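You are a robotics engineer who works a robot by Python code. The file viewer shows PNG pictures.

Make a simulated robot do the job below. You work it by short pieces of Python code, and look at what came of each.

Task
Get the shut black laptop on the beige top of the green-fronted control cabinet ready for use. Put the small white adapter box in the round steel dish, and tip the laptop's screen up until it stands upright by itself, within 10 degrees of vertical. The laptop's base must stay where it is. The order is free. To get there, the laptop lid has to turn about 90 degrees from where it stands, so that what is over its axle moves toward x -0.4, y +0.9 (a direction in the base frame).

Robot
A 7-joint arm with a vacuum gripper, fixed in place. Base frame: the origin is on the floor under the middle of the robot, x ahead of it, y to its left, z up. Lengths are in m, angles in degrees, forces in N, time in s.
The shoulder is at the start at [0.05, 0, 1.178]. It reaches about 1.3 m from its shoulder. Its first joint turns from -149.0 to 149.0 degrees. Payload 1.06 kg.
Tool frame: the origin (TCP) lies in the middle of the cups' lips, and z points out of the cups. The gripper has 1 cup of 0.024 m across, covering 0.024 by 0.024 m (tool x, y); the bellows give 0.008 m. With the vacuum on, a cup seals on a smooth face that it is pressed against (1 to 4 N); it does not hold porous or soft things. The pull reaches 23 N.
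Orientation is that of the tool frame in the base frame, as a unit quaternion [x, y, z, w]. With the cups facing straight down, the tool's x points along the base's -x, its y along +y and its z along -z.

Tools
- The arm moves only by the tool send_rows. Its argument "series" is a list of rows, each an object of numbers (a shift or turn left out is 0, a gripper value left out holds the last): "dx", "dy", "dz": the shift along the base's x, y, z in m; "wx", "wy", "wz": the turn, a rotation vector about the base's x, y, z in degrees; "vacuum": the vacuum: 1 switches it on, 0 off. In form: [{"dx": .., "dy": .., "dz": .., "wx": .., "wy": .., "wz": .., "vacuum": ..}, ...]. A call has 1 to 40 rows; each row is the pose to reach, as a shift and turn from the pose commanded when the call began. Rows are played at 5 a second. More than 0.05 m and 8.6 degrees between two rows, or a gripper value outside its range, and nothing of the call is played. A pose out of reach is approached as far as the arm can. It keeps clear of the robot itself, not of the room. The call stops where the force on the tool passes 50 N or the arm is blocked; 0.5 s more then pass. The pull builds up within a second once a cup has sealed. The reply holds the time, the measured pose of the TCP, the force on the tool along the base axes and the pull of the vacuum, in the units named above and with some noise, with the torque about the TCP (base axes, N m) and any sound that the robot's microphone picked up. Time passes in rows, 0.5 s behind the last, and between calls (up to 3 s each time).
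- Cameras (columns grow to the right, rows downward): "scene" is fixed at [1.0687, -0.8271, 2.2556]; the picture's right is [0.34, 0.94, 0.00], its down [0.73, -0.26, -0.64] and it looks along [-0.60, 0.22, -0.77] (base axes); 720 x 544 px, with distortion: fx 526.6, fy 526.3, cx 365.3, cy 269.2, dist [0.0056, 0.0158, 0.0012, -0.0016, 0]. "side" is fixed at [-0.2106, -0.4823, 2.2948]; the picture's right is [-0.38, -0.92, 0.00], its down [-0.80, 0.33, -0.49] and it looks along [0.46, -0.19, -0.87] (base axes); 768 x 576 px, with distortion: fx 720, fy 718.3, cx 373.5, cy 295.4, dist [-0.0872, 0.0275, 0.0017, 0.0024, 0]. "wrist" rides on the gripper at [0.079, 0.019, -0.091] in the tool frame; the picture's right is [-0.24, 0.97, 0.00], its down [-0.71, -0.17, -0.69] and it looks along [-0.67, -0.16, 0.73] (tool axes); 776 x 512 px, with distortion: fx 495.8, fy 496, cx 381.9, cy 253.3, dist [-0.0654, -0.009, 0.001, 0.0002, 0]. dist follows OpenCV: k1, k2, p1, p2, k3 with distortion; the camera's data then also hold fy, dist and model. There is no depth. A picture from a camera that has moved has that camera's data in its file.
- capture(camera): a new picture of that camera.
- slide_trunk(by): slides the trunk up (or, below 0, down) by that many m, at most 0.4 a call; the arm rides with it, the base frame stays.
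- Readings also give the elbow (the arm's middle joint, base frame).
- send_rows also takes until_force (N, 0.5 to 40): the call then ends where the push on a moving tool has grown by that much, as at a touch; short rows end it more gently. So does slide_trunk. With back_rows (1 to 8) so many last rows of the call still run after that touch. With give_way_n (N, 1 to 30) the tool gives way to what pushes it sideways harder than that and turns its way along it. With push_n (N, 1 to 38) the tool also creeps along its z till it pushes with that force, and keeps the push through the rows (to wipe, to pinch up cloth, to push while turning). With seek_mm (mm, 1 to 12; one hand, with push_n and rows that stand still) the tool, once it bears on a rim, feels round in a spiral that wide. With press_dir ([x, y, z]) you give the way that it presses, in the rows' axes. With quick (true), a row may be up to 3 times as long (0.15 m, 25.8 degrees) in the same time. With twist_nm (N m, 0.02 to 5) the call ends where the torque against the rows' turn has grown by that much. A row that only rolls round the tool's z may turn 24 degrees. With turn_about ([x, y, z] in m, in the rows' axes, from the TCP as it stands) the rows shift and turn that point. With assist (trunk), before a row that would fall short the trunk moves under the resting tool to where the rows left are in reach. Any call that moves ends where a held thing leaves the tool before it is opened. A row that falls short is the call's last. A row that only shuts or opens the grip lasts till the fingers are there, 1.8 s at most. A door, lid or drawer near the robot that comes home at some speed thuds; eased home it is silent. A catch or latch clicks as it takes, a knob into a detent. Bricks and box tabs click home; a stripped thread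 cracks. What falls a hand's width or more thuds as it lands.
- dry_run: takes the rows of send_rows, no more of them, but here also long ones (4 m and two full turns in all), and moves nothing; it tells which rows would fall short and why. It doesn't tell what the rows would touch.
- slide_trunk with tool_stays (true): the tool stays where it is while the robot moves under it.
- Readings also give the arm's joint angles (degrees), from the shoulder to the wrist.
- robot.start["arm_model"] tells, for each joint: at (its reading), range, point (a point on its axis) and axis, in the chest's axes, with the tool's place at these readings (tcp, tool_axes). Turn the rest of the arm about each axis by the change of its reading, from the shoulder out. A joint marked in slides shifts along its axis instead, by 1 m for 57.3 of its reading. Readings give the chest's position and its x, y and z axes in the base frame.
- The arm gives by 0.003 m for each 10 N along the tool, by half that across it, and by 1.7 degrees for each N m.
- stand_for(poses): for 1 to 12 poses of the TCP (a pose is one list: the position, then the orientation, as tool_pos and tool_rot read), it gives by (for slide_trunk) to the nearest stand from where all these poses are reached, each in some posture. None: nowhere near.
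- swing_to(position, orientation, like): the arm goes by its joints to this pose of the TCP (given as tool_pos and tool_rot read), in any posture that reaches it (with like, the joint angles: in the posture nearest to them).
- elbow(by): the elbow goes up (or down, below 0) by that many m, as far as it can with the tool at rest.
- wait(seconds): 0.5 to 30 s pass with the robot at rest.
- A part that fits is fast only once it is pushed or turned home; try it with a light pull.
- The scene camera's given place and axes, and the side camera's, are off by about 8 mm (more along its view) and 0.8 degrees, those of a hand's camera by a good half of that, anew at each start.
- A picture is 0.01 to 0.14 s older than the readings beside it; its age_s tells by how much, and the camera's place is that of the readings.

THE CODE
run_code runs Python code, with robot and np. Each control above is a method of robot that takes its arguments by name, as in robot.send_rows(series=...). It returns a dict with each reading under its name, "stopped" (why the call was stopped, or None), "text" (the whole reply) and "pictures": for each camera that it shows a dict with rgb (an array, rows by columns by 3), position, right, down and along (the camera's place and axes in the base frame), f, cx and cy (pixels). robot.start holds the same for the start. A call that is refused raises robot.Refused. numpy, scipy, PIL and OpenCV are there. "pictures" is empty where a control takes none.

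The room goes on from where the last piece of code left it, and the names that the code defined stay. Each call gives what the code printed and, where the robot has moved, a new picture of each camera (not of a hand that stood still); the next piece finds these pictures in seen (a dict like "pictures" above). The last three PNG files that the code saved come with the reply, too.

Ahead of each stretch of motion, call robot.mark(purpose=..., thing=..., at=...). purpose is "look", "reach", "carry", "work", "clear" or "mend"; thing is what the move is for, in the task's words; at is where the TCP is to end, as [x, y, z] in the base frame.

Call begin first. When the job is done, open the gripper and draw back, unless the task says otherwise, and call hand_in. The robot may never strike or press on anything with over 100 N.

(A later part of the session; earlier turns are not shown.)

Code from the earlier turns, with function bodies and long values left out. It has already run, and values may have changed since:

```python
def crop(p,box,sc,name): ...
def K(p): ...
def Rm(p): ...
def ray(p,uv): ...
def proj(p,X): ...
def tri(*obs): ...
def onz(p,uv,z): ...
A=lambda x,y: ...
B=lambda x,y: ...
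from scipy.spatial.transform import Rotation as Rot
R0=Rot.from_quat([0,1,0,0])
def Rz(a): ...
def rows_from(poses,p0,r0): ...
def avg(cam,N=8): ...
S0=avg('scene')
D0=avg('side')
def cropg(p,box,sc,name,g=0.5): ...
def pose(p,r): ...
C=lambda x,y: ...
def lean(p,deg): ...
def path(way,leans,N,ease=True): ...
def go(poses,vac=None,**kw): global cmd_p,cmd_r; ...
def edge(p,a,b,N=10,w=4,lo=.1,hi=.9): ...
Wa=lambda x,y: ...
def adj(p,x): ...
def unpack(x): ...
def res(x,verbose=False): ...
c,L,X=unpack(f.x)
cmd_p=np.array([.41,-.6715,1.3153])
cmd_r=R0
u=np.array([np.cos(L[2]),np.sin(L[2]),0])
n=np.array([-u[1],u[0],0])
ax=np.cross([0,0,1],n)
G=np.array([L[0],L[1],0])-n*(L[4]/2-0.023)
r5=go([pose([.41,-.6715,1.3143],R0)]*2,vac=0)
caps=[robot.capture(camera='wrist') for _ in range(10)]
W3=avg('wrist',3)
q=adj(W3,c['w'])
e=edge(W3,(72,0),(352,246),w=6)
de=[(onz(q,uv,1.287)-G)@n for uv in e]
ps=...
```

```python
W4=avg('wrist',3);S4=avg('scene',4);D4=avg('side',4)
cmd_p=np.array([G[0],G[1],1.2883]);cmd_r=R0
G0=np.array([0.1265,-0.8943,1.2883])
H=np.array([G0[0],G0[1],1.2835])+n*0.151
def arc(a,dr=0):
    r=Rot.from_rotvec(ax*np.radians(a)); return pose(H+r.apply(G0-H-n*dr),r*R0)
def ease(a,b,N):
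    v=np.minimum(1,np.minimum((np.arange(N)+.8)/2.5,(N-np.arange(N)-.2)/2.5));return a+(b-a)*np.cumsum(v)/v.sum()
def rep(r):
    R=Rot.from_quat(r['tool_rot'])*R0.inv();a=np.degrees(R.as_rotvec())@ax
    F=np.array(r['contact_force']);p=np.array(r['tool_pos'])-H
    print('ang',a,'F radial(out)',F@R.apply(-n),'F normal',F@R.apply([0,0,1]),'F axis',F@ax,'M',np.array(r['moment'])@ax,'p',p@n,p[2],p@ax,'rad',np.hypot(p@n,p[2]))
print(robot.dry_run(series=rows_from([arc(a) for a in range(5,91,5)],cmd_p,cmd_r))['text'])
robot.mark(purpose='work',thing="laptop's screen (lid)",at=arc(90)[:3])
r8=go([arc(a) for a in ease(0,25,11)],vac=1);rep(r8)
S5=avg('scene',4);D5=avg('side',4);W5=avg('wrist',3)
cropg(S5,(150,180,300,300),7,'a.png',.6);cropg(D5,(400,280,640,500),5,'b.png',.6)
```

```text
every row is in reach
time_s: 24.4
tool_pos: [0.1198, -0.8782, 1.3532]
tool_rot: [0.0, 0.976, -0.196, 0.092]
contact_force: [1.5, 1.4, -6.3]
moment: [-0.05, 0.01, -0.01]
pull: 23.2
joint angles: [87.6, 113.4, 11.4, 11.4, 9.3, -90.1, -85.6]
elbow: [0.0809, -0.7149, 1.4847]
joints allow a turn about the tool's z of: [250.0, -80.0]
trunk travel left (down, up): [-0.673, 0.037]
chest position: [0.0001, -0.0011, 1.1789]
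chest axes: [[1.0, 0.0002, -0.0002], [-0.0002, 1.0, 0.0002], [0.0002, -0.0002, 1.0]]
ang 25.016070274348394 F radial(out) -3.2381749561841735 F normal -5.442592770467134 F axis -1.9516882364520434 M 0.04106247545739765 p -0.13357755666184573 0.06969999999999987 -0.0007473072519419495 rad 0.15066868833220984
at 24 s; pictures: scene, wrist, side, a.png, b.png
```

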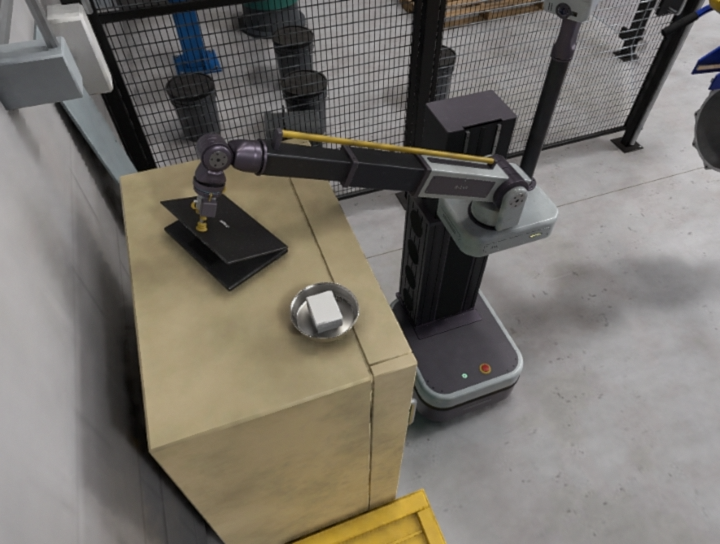

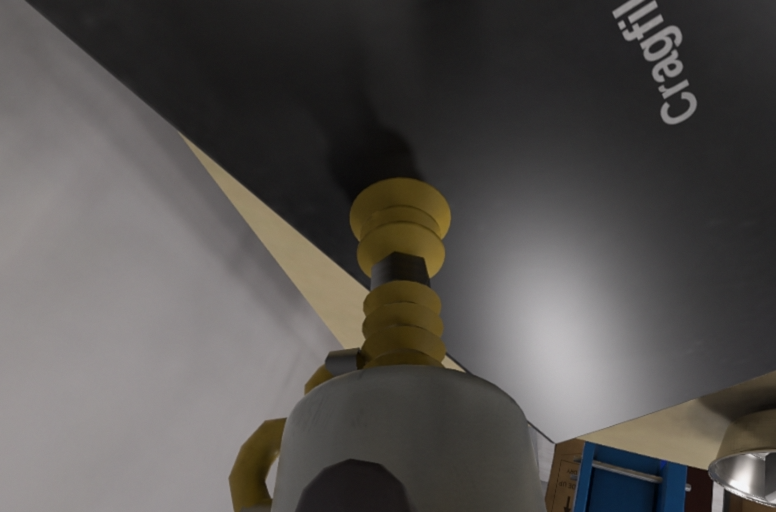

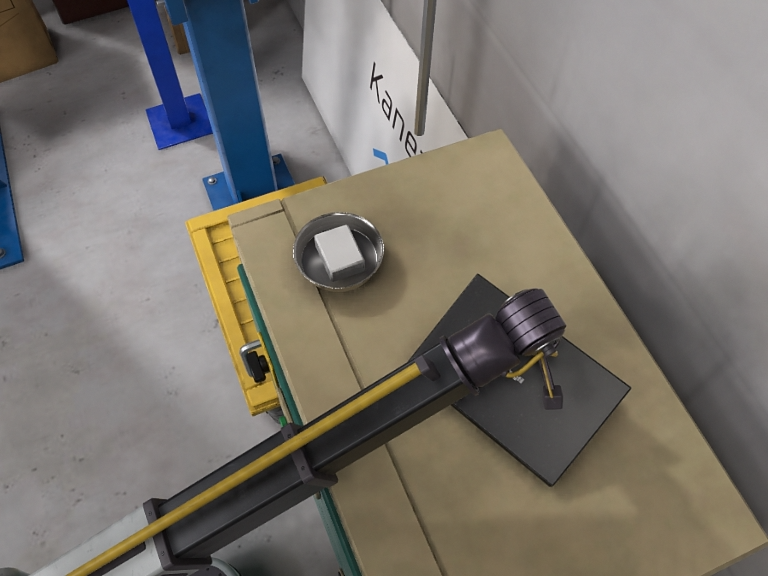

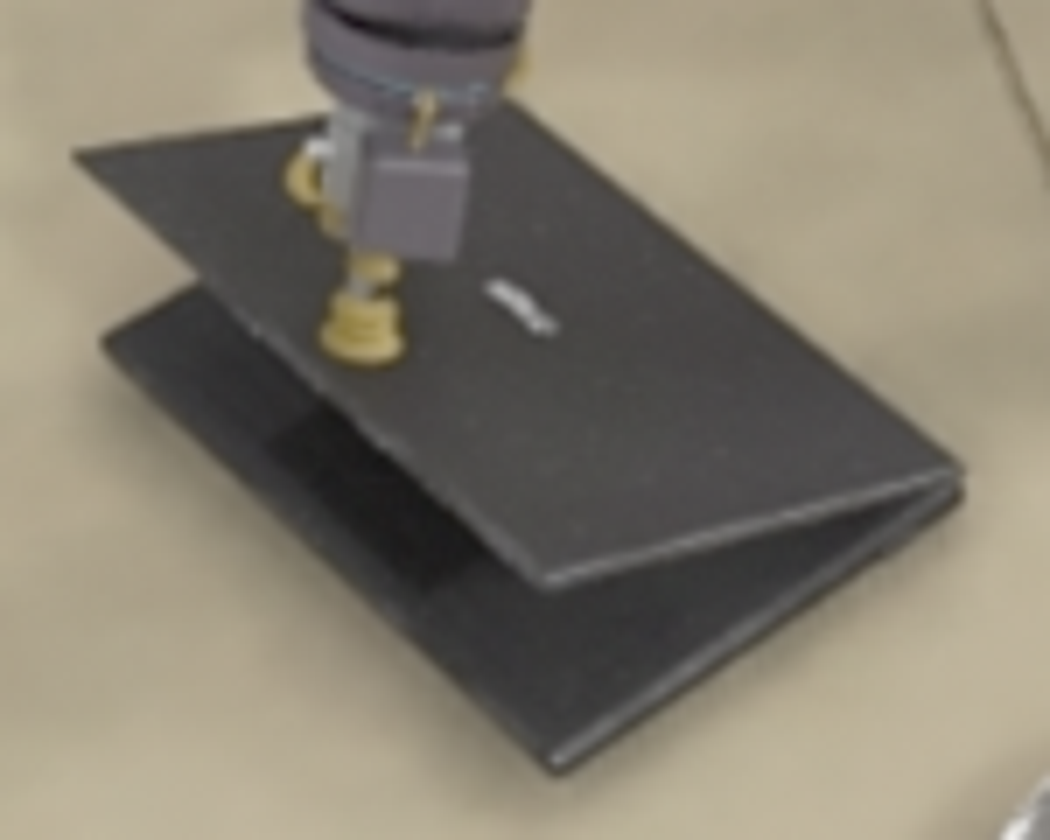

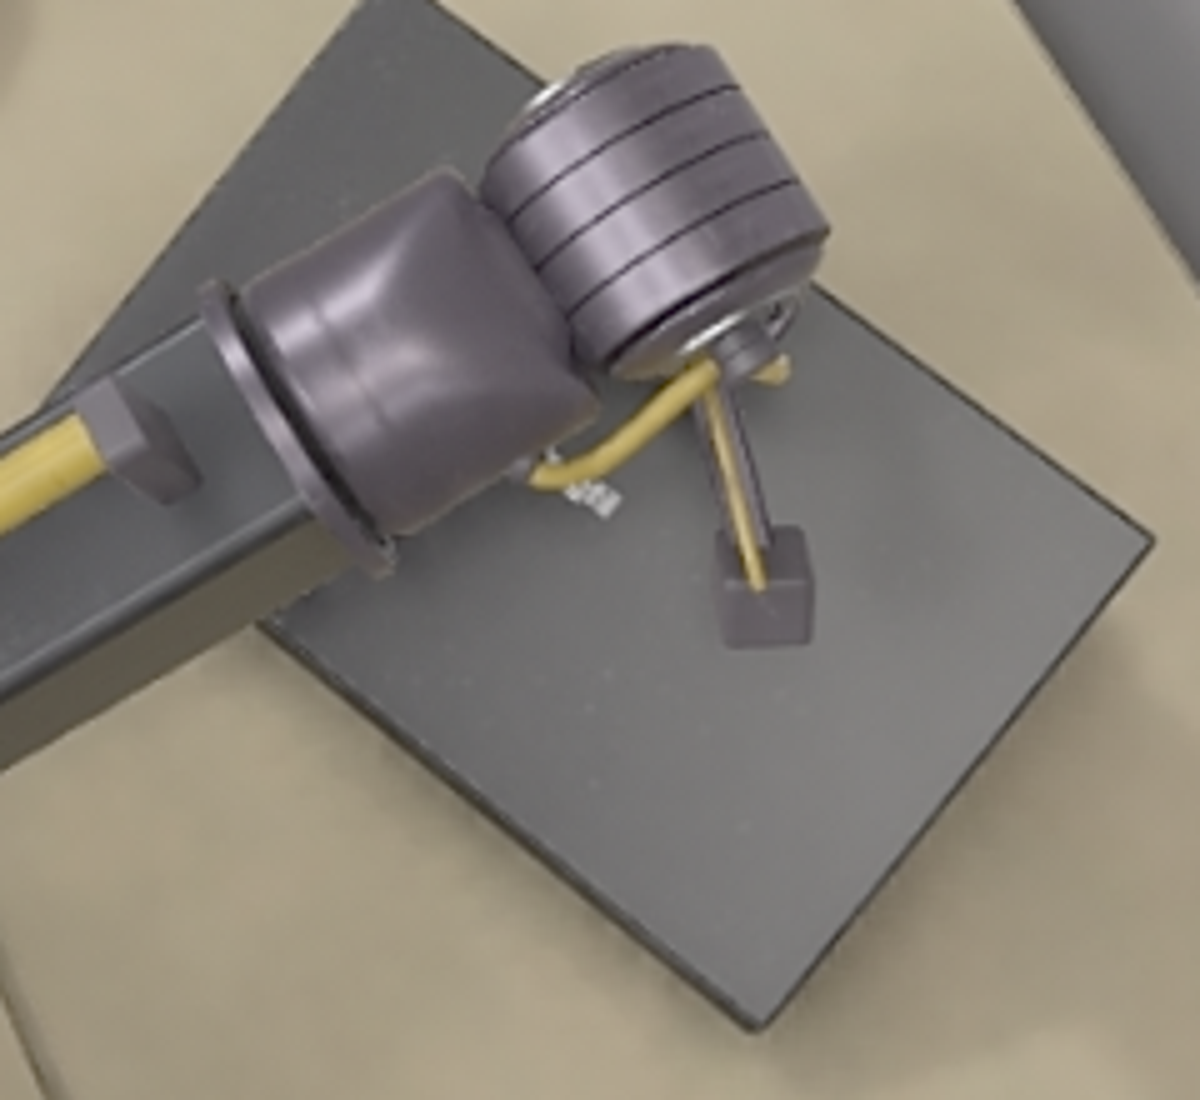

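```python
def basecheck(Sx,Dx):
    for nm,p0,p1,k,a,b,kw in [('end',S0,Sx,'s',A(738,405),A(450,604),dict(lo=.35)),('front',S0,Sx,'s',A(122,300),A(447,604),{}),('rear',D0,Dx,'d',B(135,497),B(850,1085),dict(lo=.6,hi=.95))]:
        e0=edge(p0,a,b,w=3,**kw);e1=edge(p1,a,b,w=3,**kw);q=adj(p0,c[k])
        d=np.array([onz(q,y,1.27)-onz(q,x,1.27) for x,y in zip(e0,e1)])
        print(nm,np.round(d@(u if nm=='end' else n)*1000,1))
basecheck(S4,D4);basecheck(S5,D5)
```

```text
end [0. 0. 0. 0. 0. 0. 0. 0. 0. 0.]
front [-1.  -0.3  0.   0.3  0.   0.   0.   0.   0.   0. ]
rear [ 0.  -0.2  0.   0.   0.   0.   0.   0.2  0.   0. ]
end [ 0.   0.   0.  -0.3  0.   0.  -0.3  0.   0.  -0.3]
front [ 0.3  0.3  0.3 -0.3 -0.5  0.  -0.7 -0.2  0.  -0.2]
rear [-0.2 -0.3 -0.2 -0.2 -0.2 -0.3 -0.3 -0.2 -0.3 -0.2]
at 24 s; pictures: none, as the robot has not moved
```

```python
r9=go([arc(a,-0.0008*(a-25)/35) for a in ease(25,60,12)],vac=1);rep(r9)
S6=avg('scene',4);D6=avg('side',4);basecheck(S6,D6)
cropg(S6,(150,160,300,300),7,'a.png',.6)
```

```text
time_s: 27.2
tool_pos: [0.0935, -0.8207, 1.4183]
tool_rot: [0.001, 0.866, -0.454, 0.211]
contact_force: [2.2, -2.6, -3.3]
moment: [0.08, -0.01, -0.04]
pull: 23.0
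joint angles: [92.4, 116.6, 7.7, 7.7, 26.6, -62.3, -92.5]
elbow: [0.0278, -0.5777, 1.4719]
joints allow a turn about the tool's z of: [260.0, -80.0]
trunk travel left (down, up): [-0.673, 0.037]
chest position: [0.0002, -0.0013, 1.1789]
chest axes: [[1.0, 0.0002, -0.0002], [-0.0002, 1.0, 0.0004], [0.0002, -0.0004, 1.0]]
ang 60.06445081549631 F radial(out) -1.2200525952285275 F normal -4.492634175299873 F axis -0.8921617547742933 M -0.06824048063558959 p -0.07035043449219236 0.1347999999999998 -0.0012679051233632178 rad 0.1520533578492767
end [ 0.   0.   0.  -0.3 -0.3 -0.3 -0.3 -0.3 -0.3 -0.3]
front [ 0.   0.   0.  -0.5 -0.5  0.  -1.  -0.5 -0.2 -0.5]
rear [-3.  -2.   2.5  2.8  0.  -0.5 -0.5 -0.3 -0.3  0. ]
at 27 s; pictures: scene, wrist, side, a.png
```

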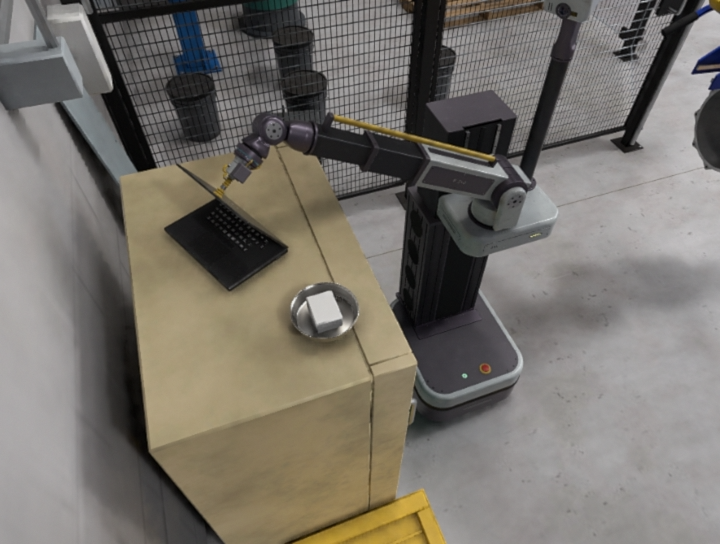

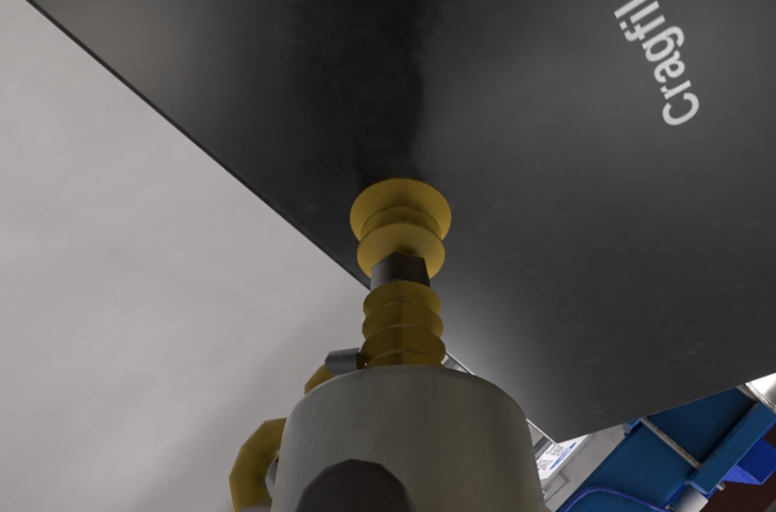

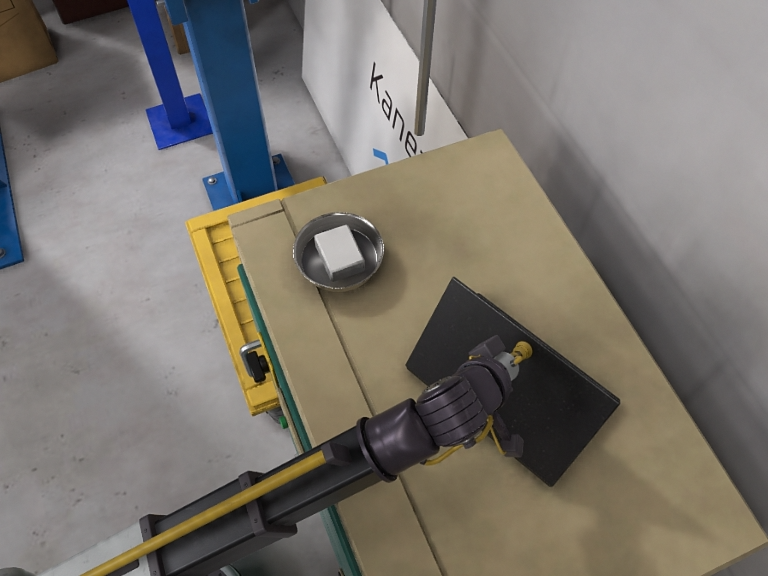

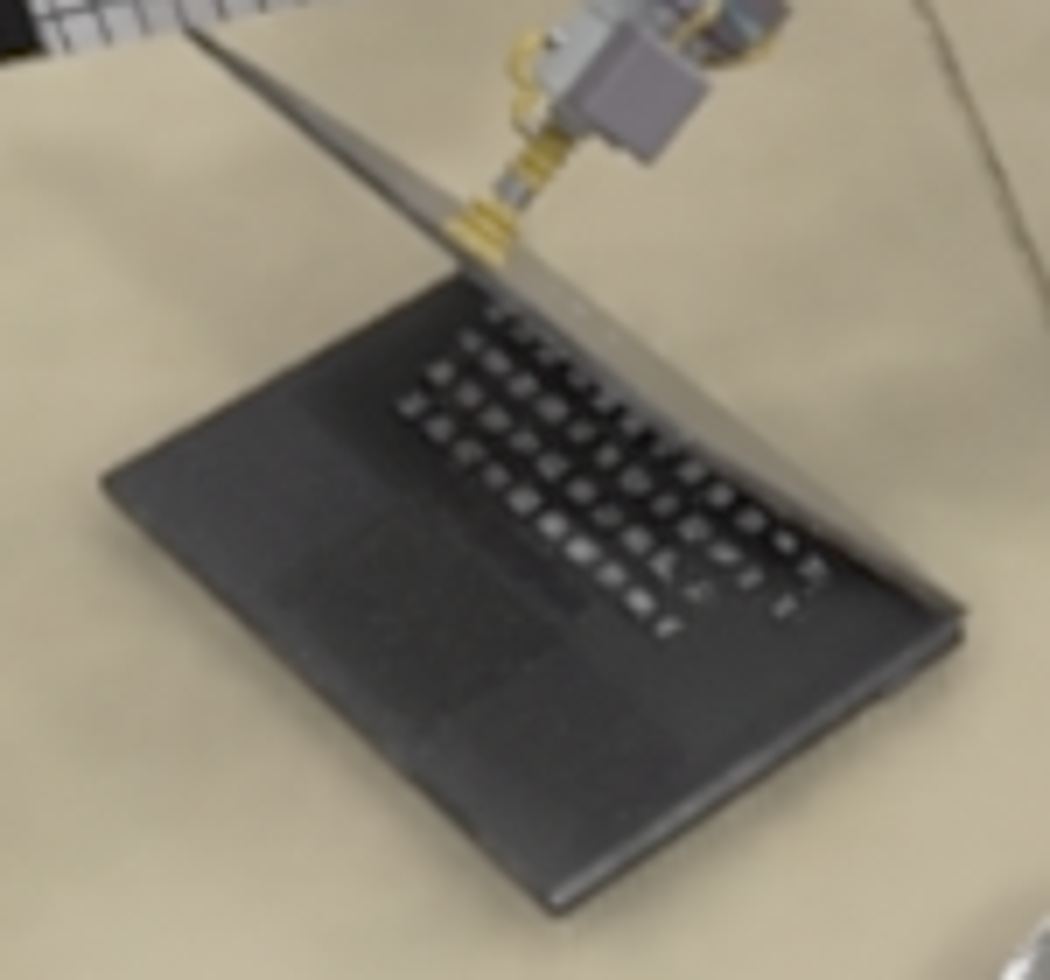

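```python
r10=go([arc(a,-0.0008+0.0013*(a-60)/31) for a in ease(60,91,12)],vac=1);rep(r10)
S7=avg('scene',4);D7=avg('side',4);basecheck(S7,D7)
cropg(S7,(150,130,310,300),6,'a.png',.6)
```

```text
time_s: 29.8
tool_pos: [0.0586, -0.7524, 1.436]
tool_rot: [0.002, 0.702, -0.646, 0.3]
contact_force: [2.0, -1.8, -3.2]
moment: [0.04, -0.05, 0.0]
pull: 23.5
joint angles: [97.0, 113.8, 4.4, 4.4, 57.9, -38.4, -115.7]
elbow: [-0.009, -0.4847, 1.3959]
joints allow a turn about the tool's z of: [290.0, -50.0]
trunk travel left (down, up): [-0.673, 0.037]
chest position: [0.0001, -0.0013, 1.1789]
chest axes: [[1.0, 0.0001, -0.0002], [-0.0001, 1.0, 0.0004], [0.0002, -0.0004, 1.0]]
ang 90.83099960523303 F radial(out) -3.235938938247351 F normal -2.425236870628041 F axis -1.0497110407534593 M -0.01506634103964472 p 0.006302181403656575 0.15249999999999986 0.0014295893295411624 rad 0.1526301657289428
end [-0.3  0.   0.  -0.3  0.  -0.3 -0.3 -0.3  0.  -0.3]
front [ 0.   0.   0.  -0.3 -0.5  0.  -0.7 -0.5 -0.2 -0.5]
rear [-0.3 -0.3 -0.2 -0.3 -0.3 -0.6 -0.5 -0.3 -0.3  0. ]
at 30 s; pictures: scene, wrist, side, a.png
```

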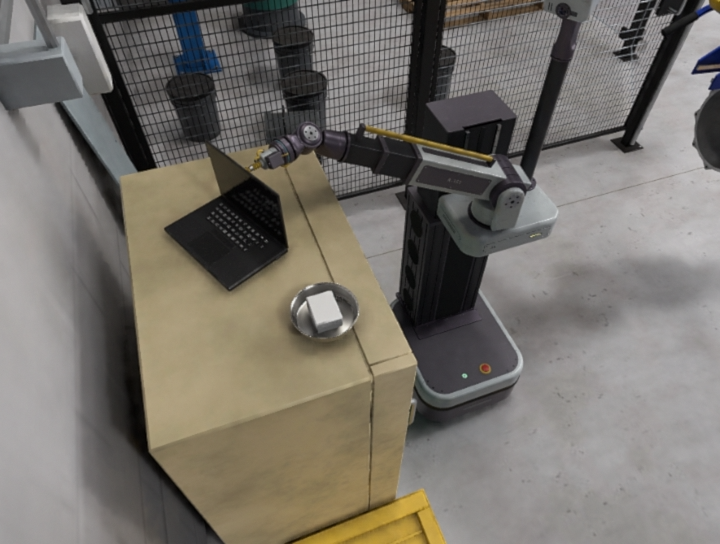

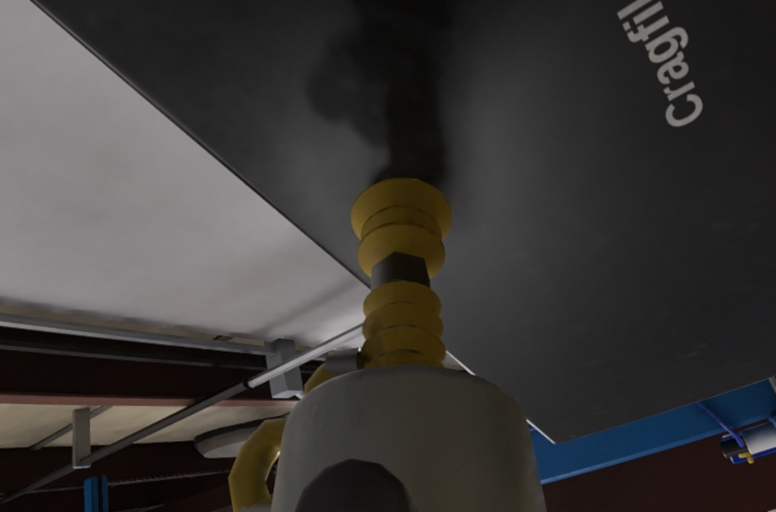

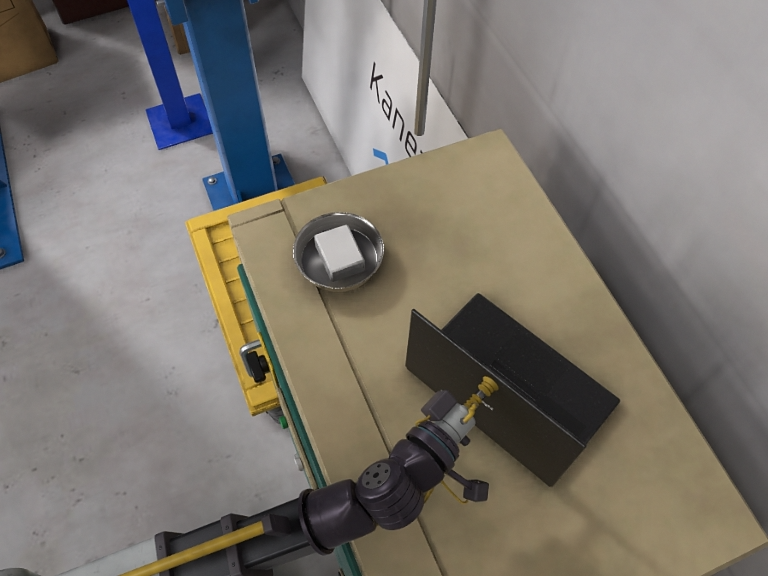

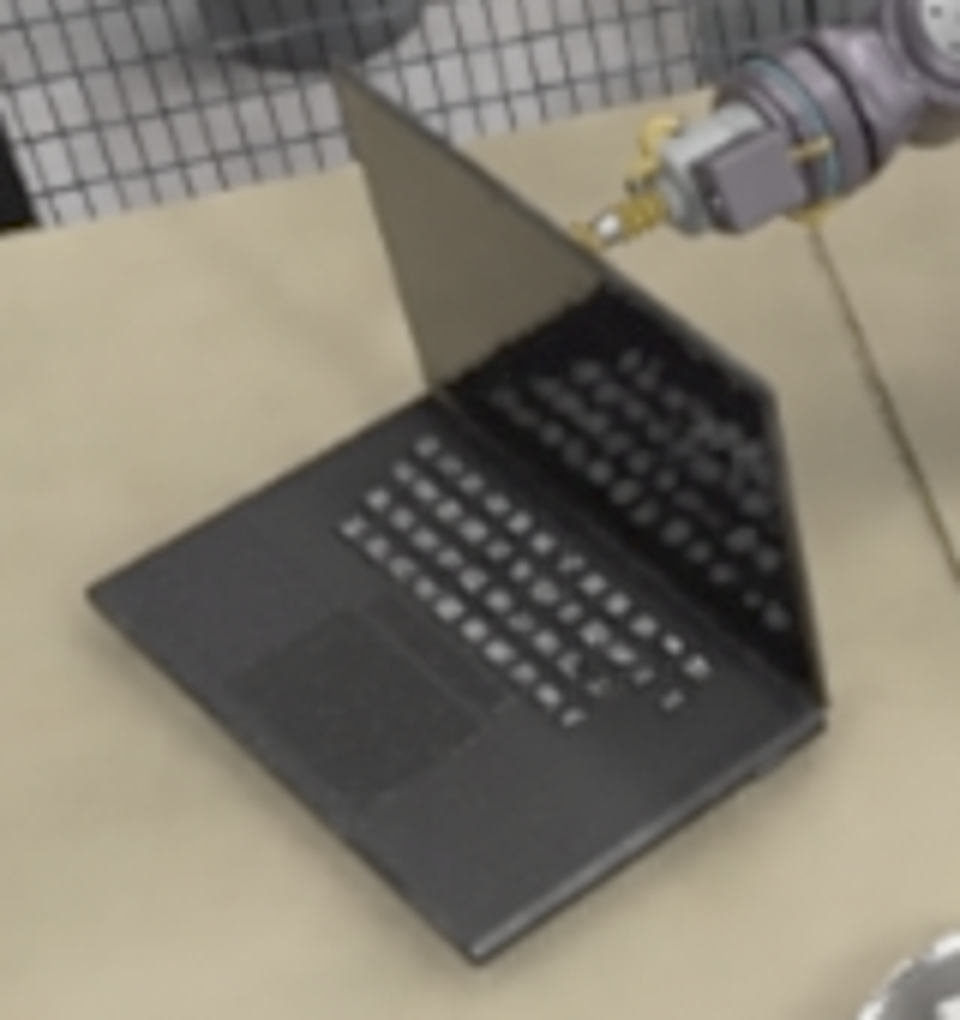

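```python
pe=cmd_p.copy();re=cmd_r
back=[pose(pe+n*0.11*t+np.array([0,0,0.05])*t*t,re) for t in ease(0,1,8)]
t=robot.dry_run(series=rows_from(back,cmd_p,cmd_r))['text'];print(t)
if t.startswith('every'):
    robot.mark(purpose='clear',thing="laptop's screen (lid)",at=back[-1][:3])
    r11=go([pose(pe,re)]*2,vac=0)
    if r11['pull']<1.5: r12=go(back,vac=0)
S8=avg('scene',4);D8=avg('side',4);basecheck(S8,D8)
cropg(S8,(150,130,310,300),6,'a.png',.6);cropg(D8,(390,280,640,500),5,'b.png',.6)
```

```text
every row is in reach
time_s: 30.8
tool_pos: [0.0588, -0.7514, 1.4341]
tool_rot: [0.001, 0.701, -0.646, 0.301]
contact_force: [0.1, 0.4, -0.5]
mean force: [0.74, -0.81, -0.82]
moment: [0.04, 0.02, -0.03]
pull: 0.0
joint angles: [97.2, 113.6, 4.4, 4.4, 58.7, -38.5, -116.5]
elbow: [-0.0092, -0.4837, 1.3918]
joints allow a turn about the tool's z of: [290.0, -50.0]
trunk travel left (down, up): [-0.673, 0.037]
chest position: [-0.0001, -0.001, 1.1789]
chest axes: [[1.0, -0.0003, 0.0], [0.0003, 1.0, 0.0001], [0.0, -0.0001, 1.0]]
time_s: 32.9
tool_pos: [0.0115, -0.6511, 1.485]
tool_rot: [0.001, 0.702, -0.646, 0.301]
contact_force: [0.1, 0.0, -0.5]
moment: [0.03, -0.01, 0.0]
pull: 0.0
joint angles: [104.1, 121.8, 2.8, 2.8, 57.9, -48.1, -111.0]
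elbow: [-0.0498, -0.3928, 1.4273]
joints allow a turn about the tool's z of: [280.0, -60.0]
trunk travel left (down, up): [-0.673, 0.037]
chest position: [-0.0002, -0.001, 1.1789]
chest axes: [[1.0, 0.0, 0.0001], [0.0, 1.0, 0.0001], [-0.0001, -0.0001, 1.0]]
end [-0.3  0.   0.  -0.3  0.  -0.3 -0.3 -0.3 -0.3 -0.3]
front [ 0.   0.   0.  -0.3 -0.5  0.  -1.  -0.5 -0.2 -0.5]
rear [-0.3 -0.3 -0.2 -0.3 -0.2 -0.5 -0.5 -0.3 -0.3  0. ]
at 33 s; pictures: scene, wrist, side, a.png, b.png
```

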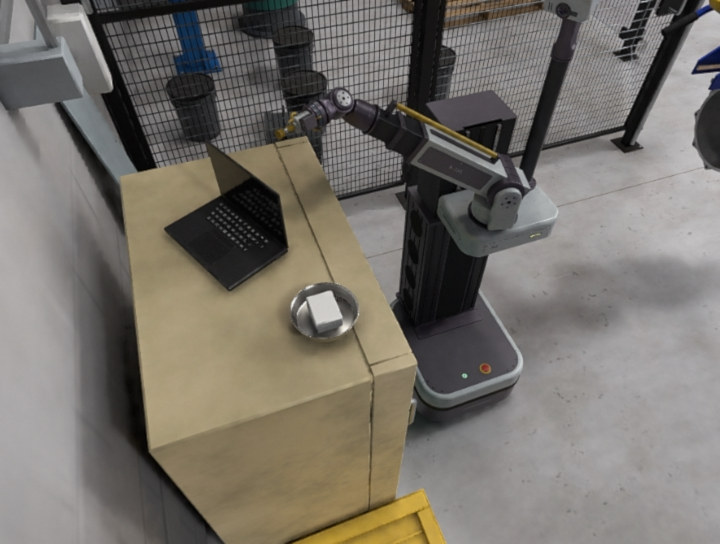

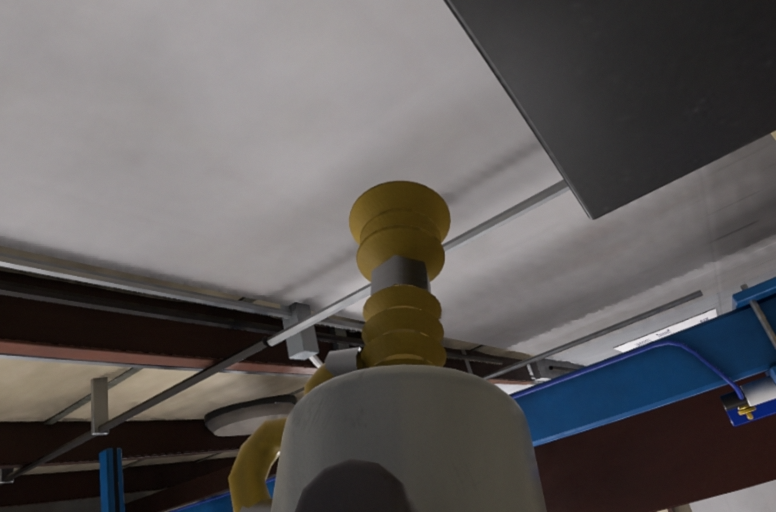

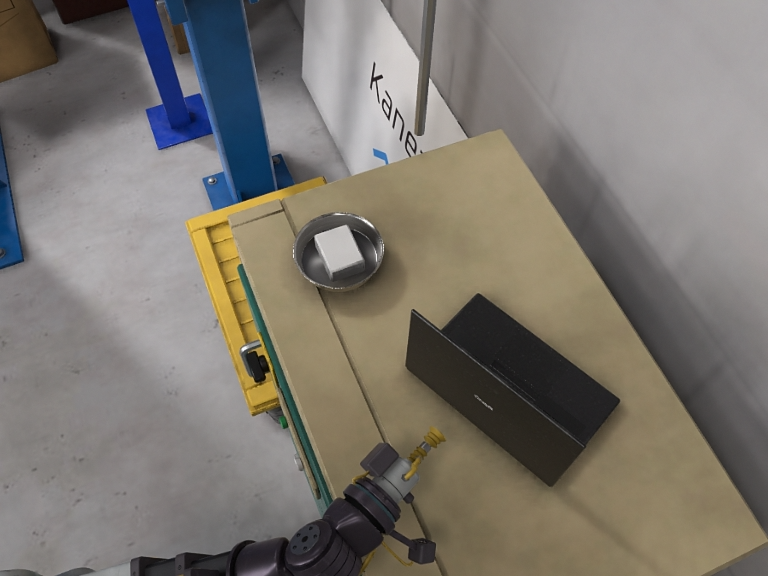

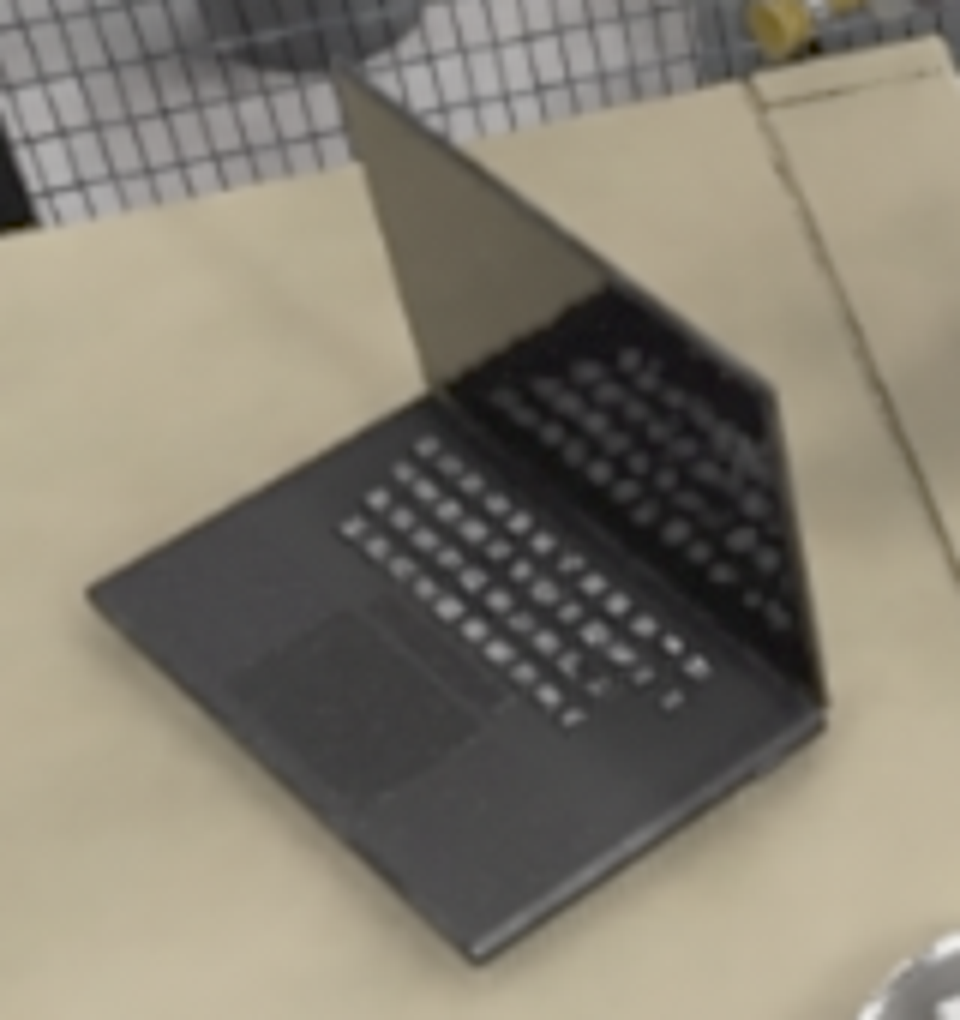

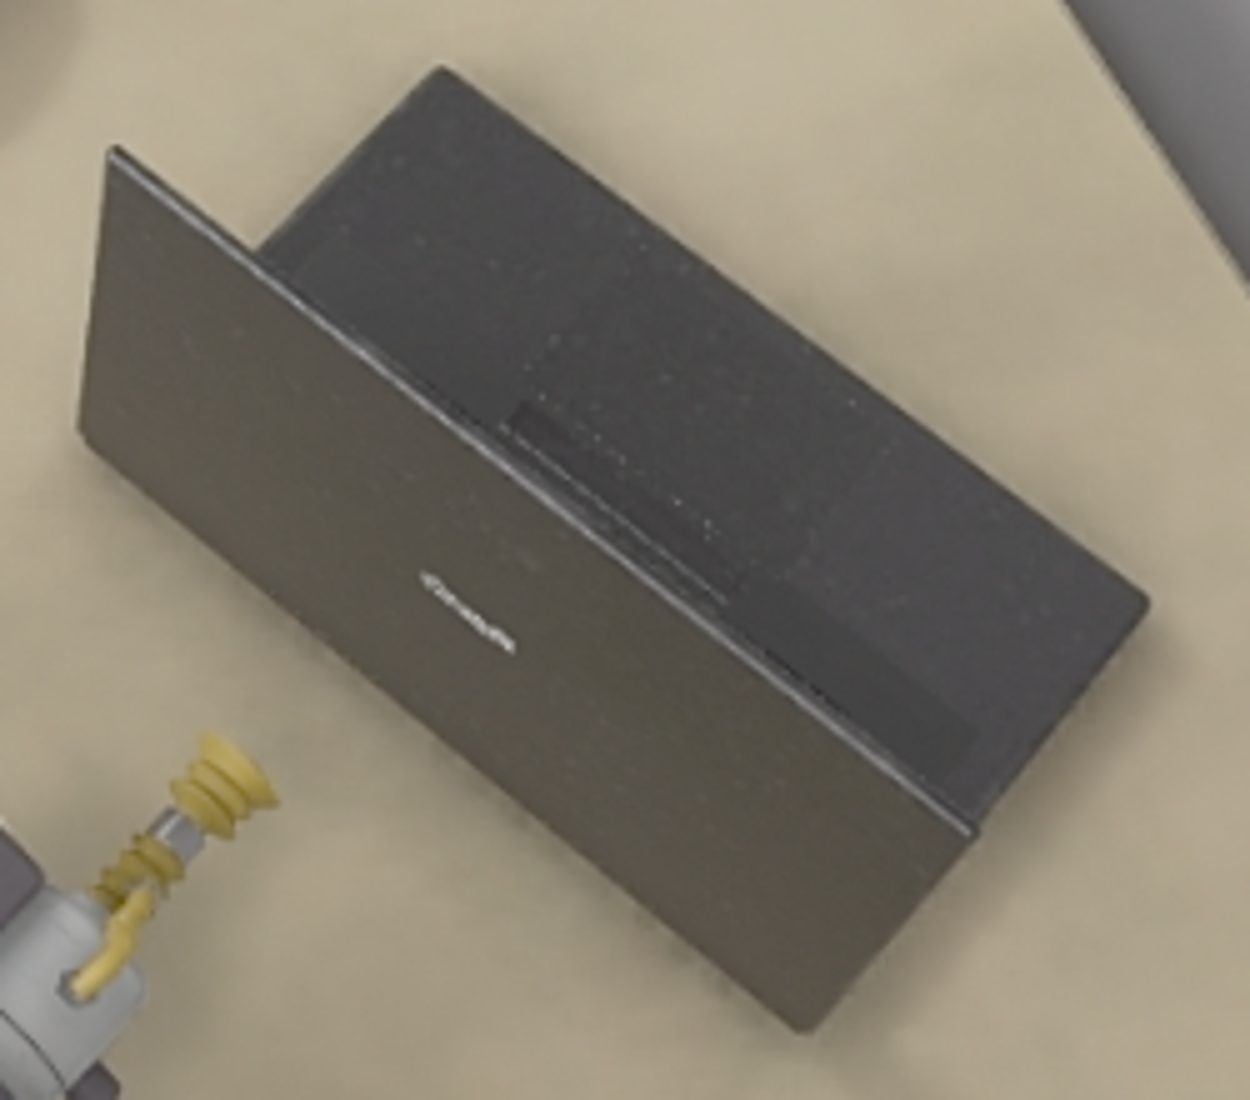

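```python
qs=adj(S8,c['s']);qd=adj(D8,c['d'])
for a,b in [((773,392),(115,150)),((337,66),(975,832))]:
    X_,e_=tri((qs,(150+a[0]/6-.5,130+a[1]/6-.5)),(qd,(390+b[0]/5-.5,280+b[1]/5-.5)))
    d=X_-H;print(X_,e_,'tilt from vertical',np.degrees(np.arctan2(d@n,d[2])))
D9=avg('side',4)
print(np.abs(edge(D9,(412,311),(406,365),w=3)-edge(D8,(412,311),(406,365),w=3)).max())
```

```text
[ 0.1877 -0.6986  1.4563] [np.float64(0.0007340880589055464), np.float64(0.0007340880589053851)] tilt from vertical 0.12041921933730158
[-0.0617 -0.8153  1.4553] [np.float64(0.0005244071884502045), np.float64(0.0005244071884501656)] tilt from vertical 0.09881886187065195
0.0
at 33 s; pictures: none, as the robot has not moved
```

Request:
hand_in()

```text
Handed in.
```

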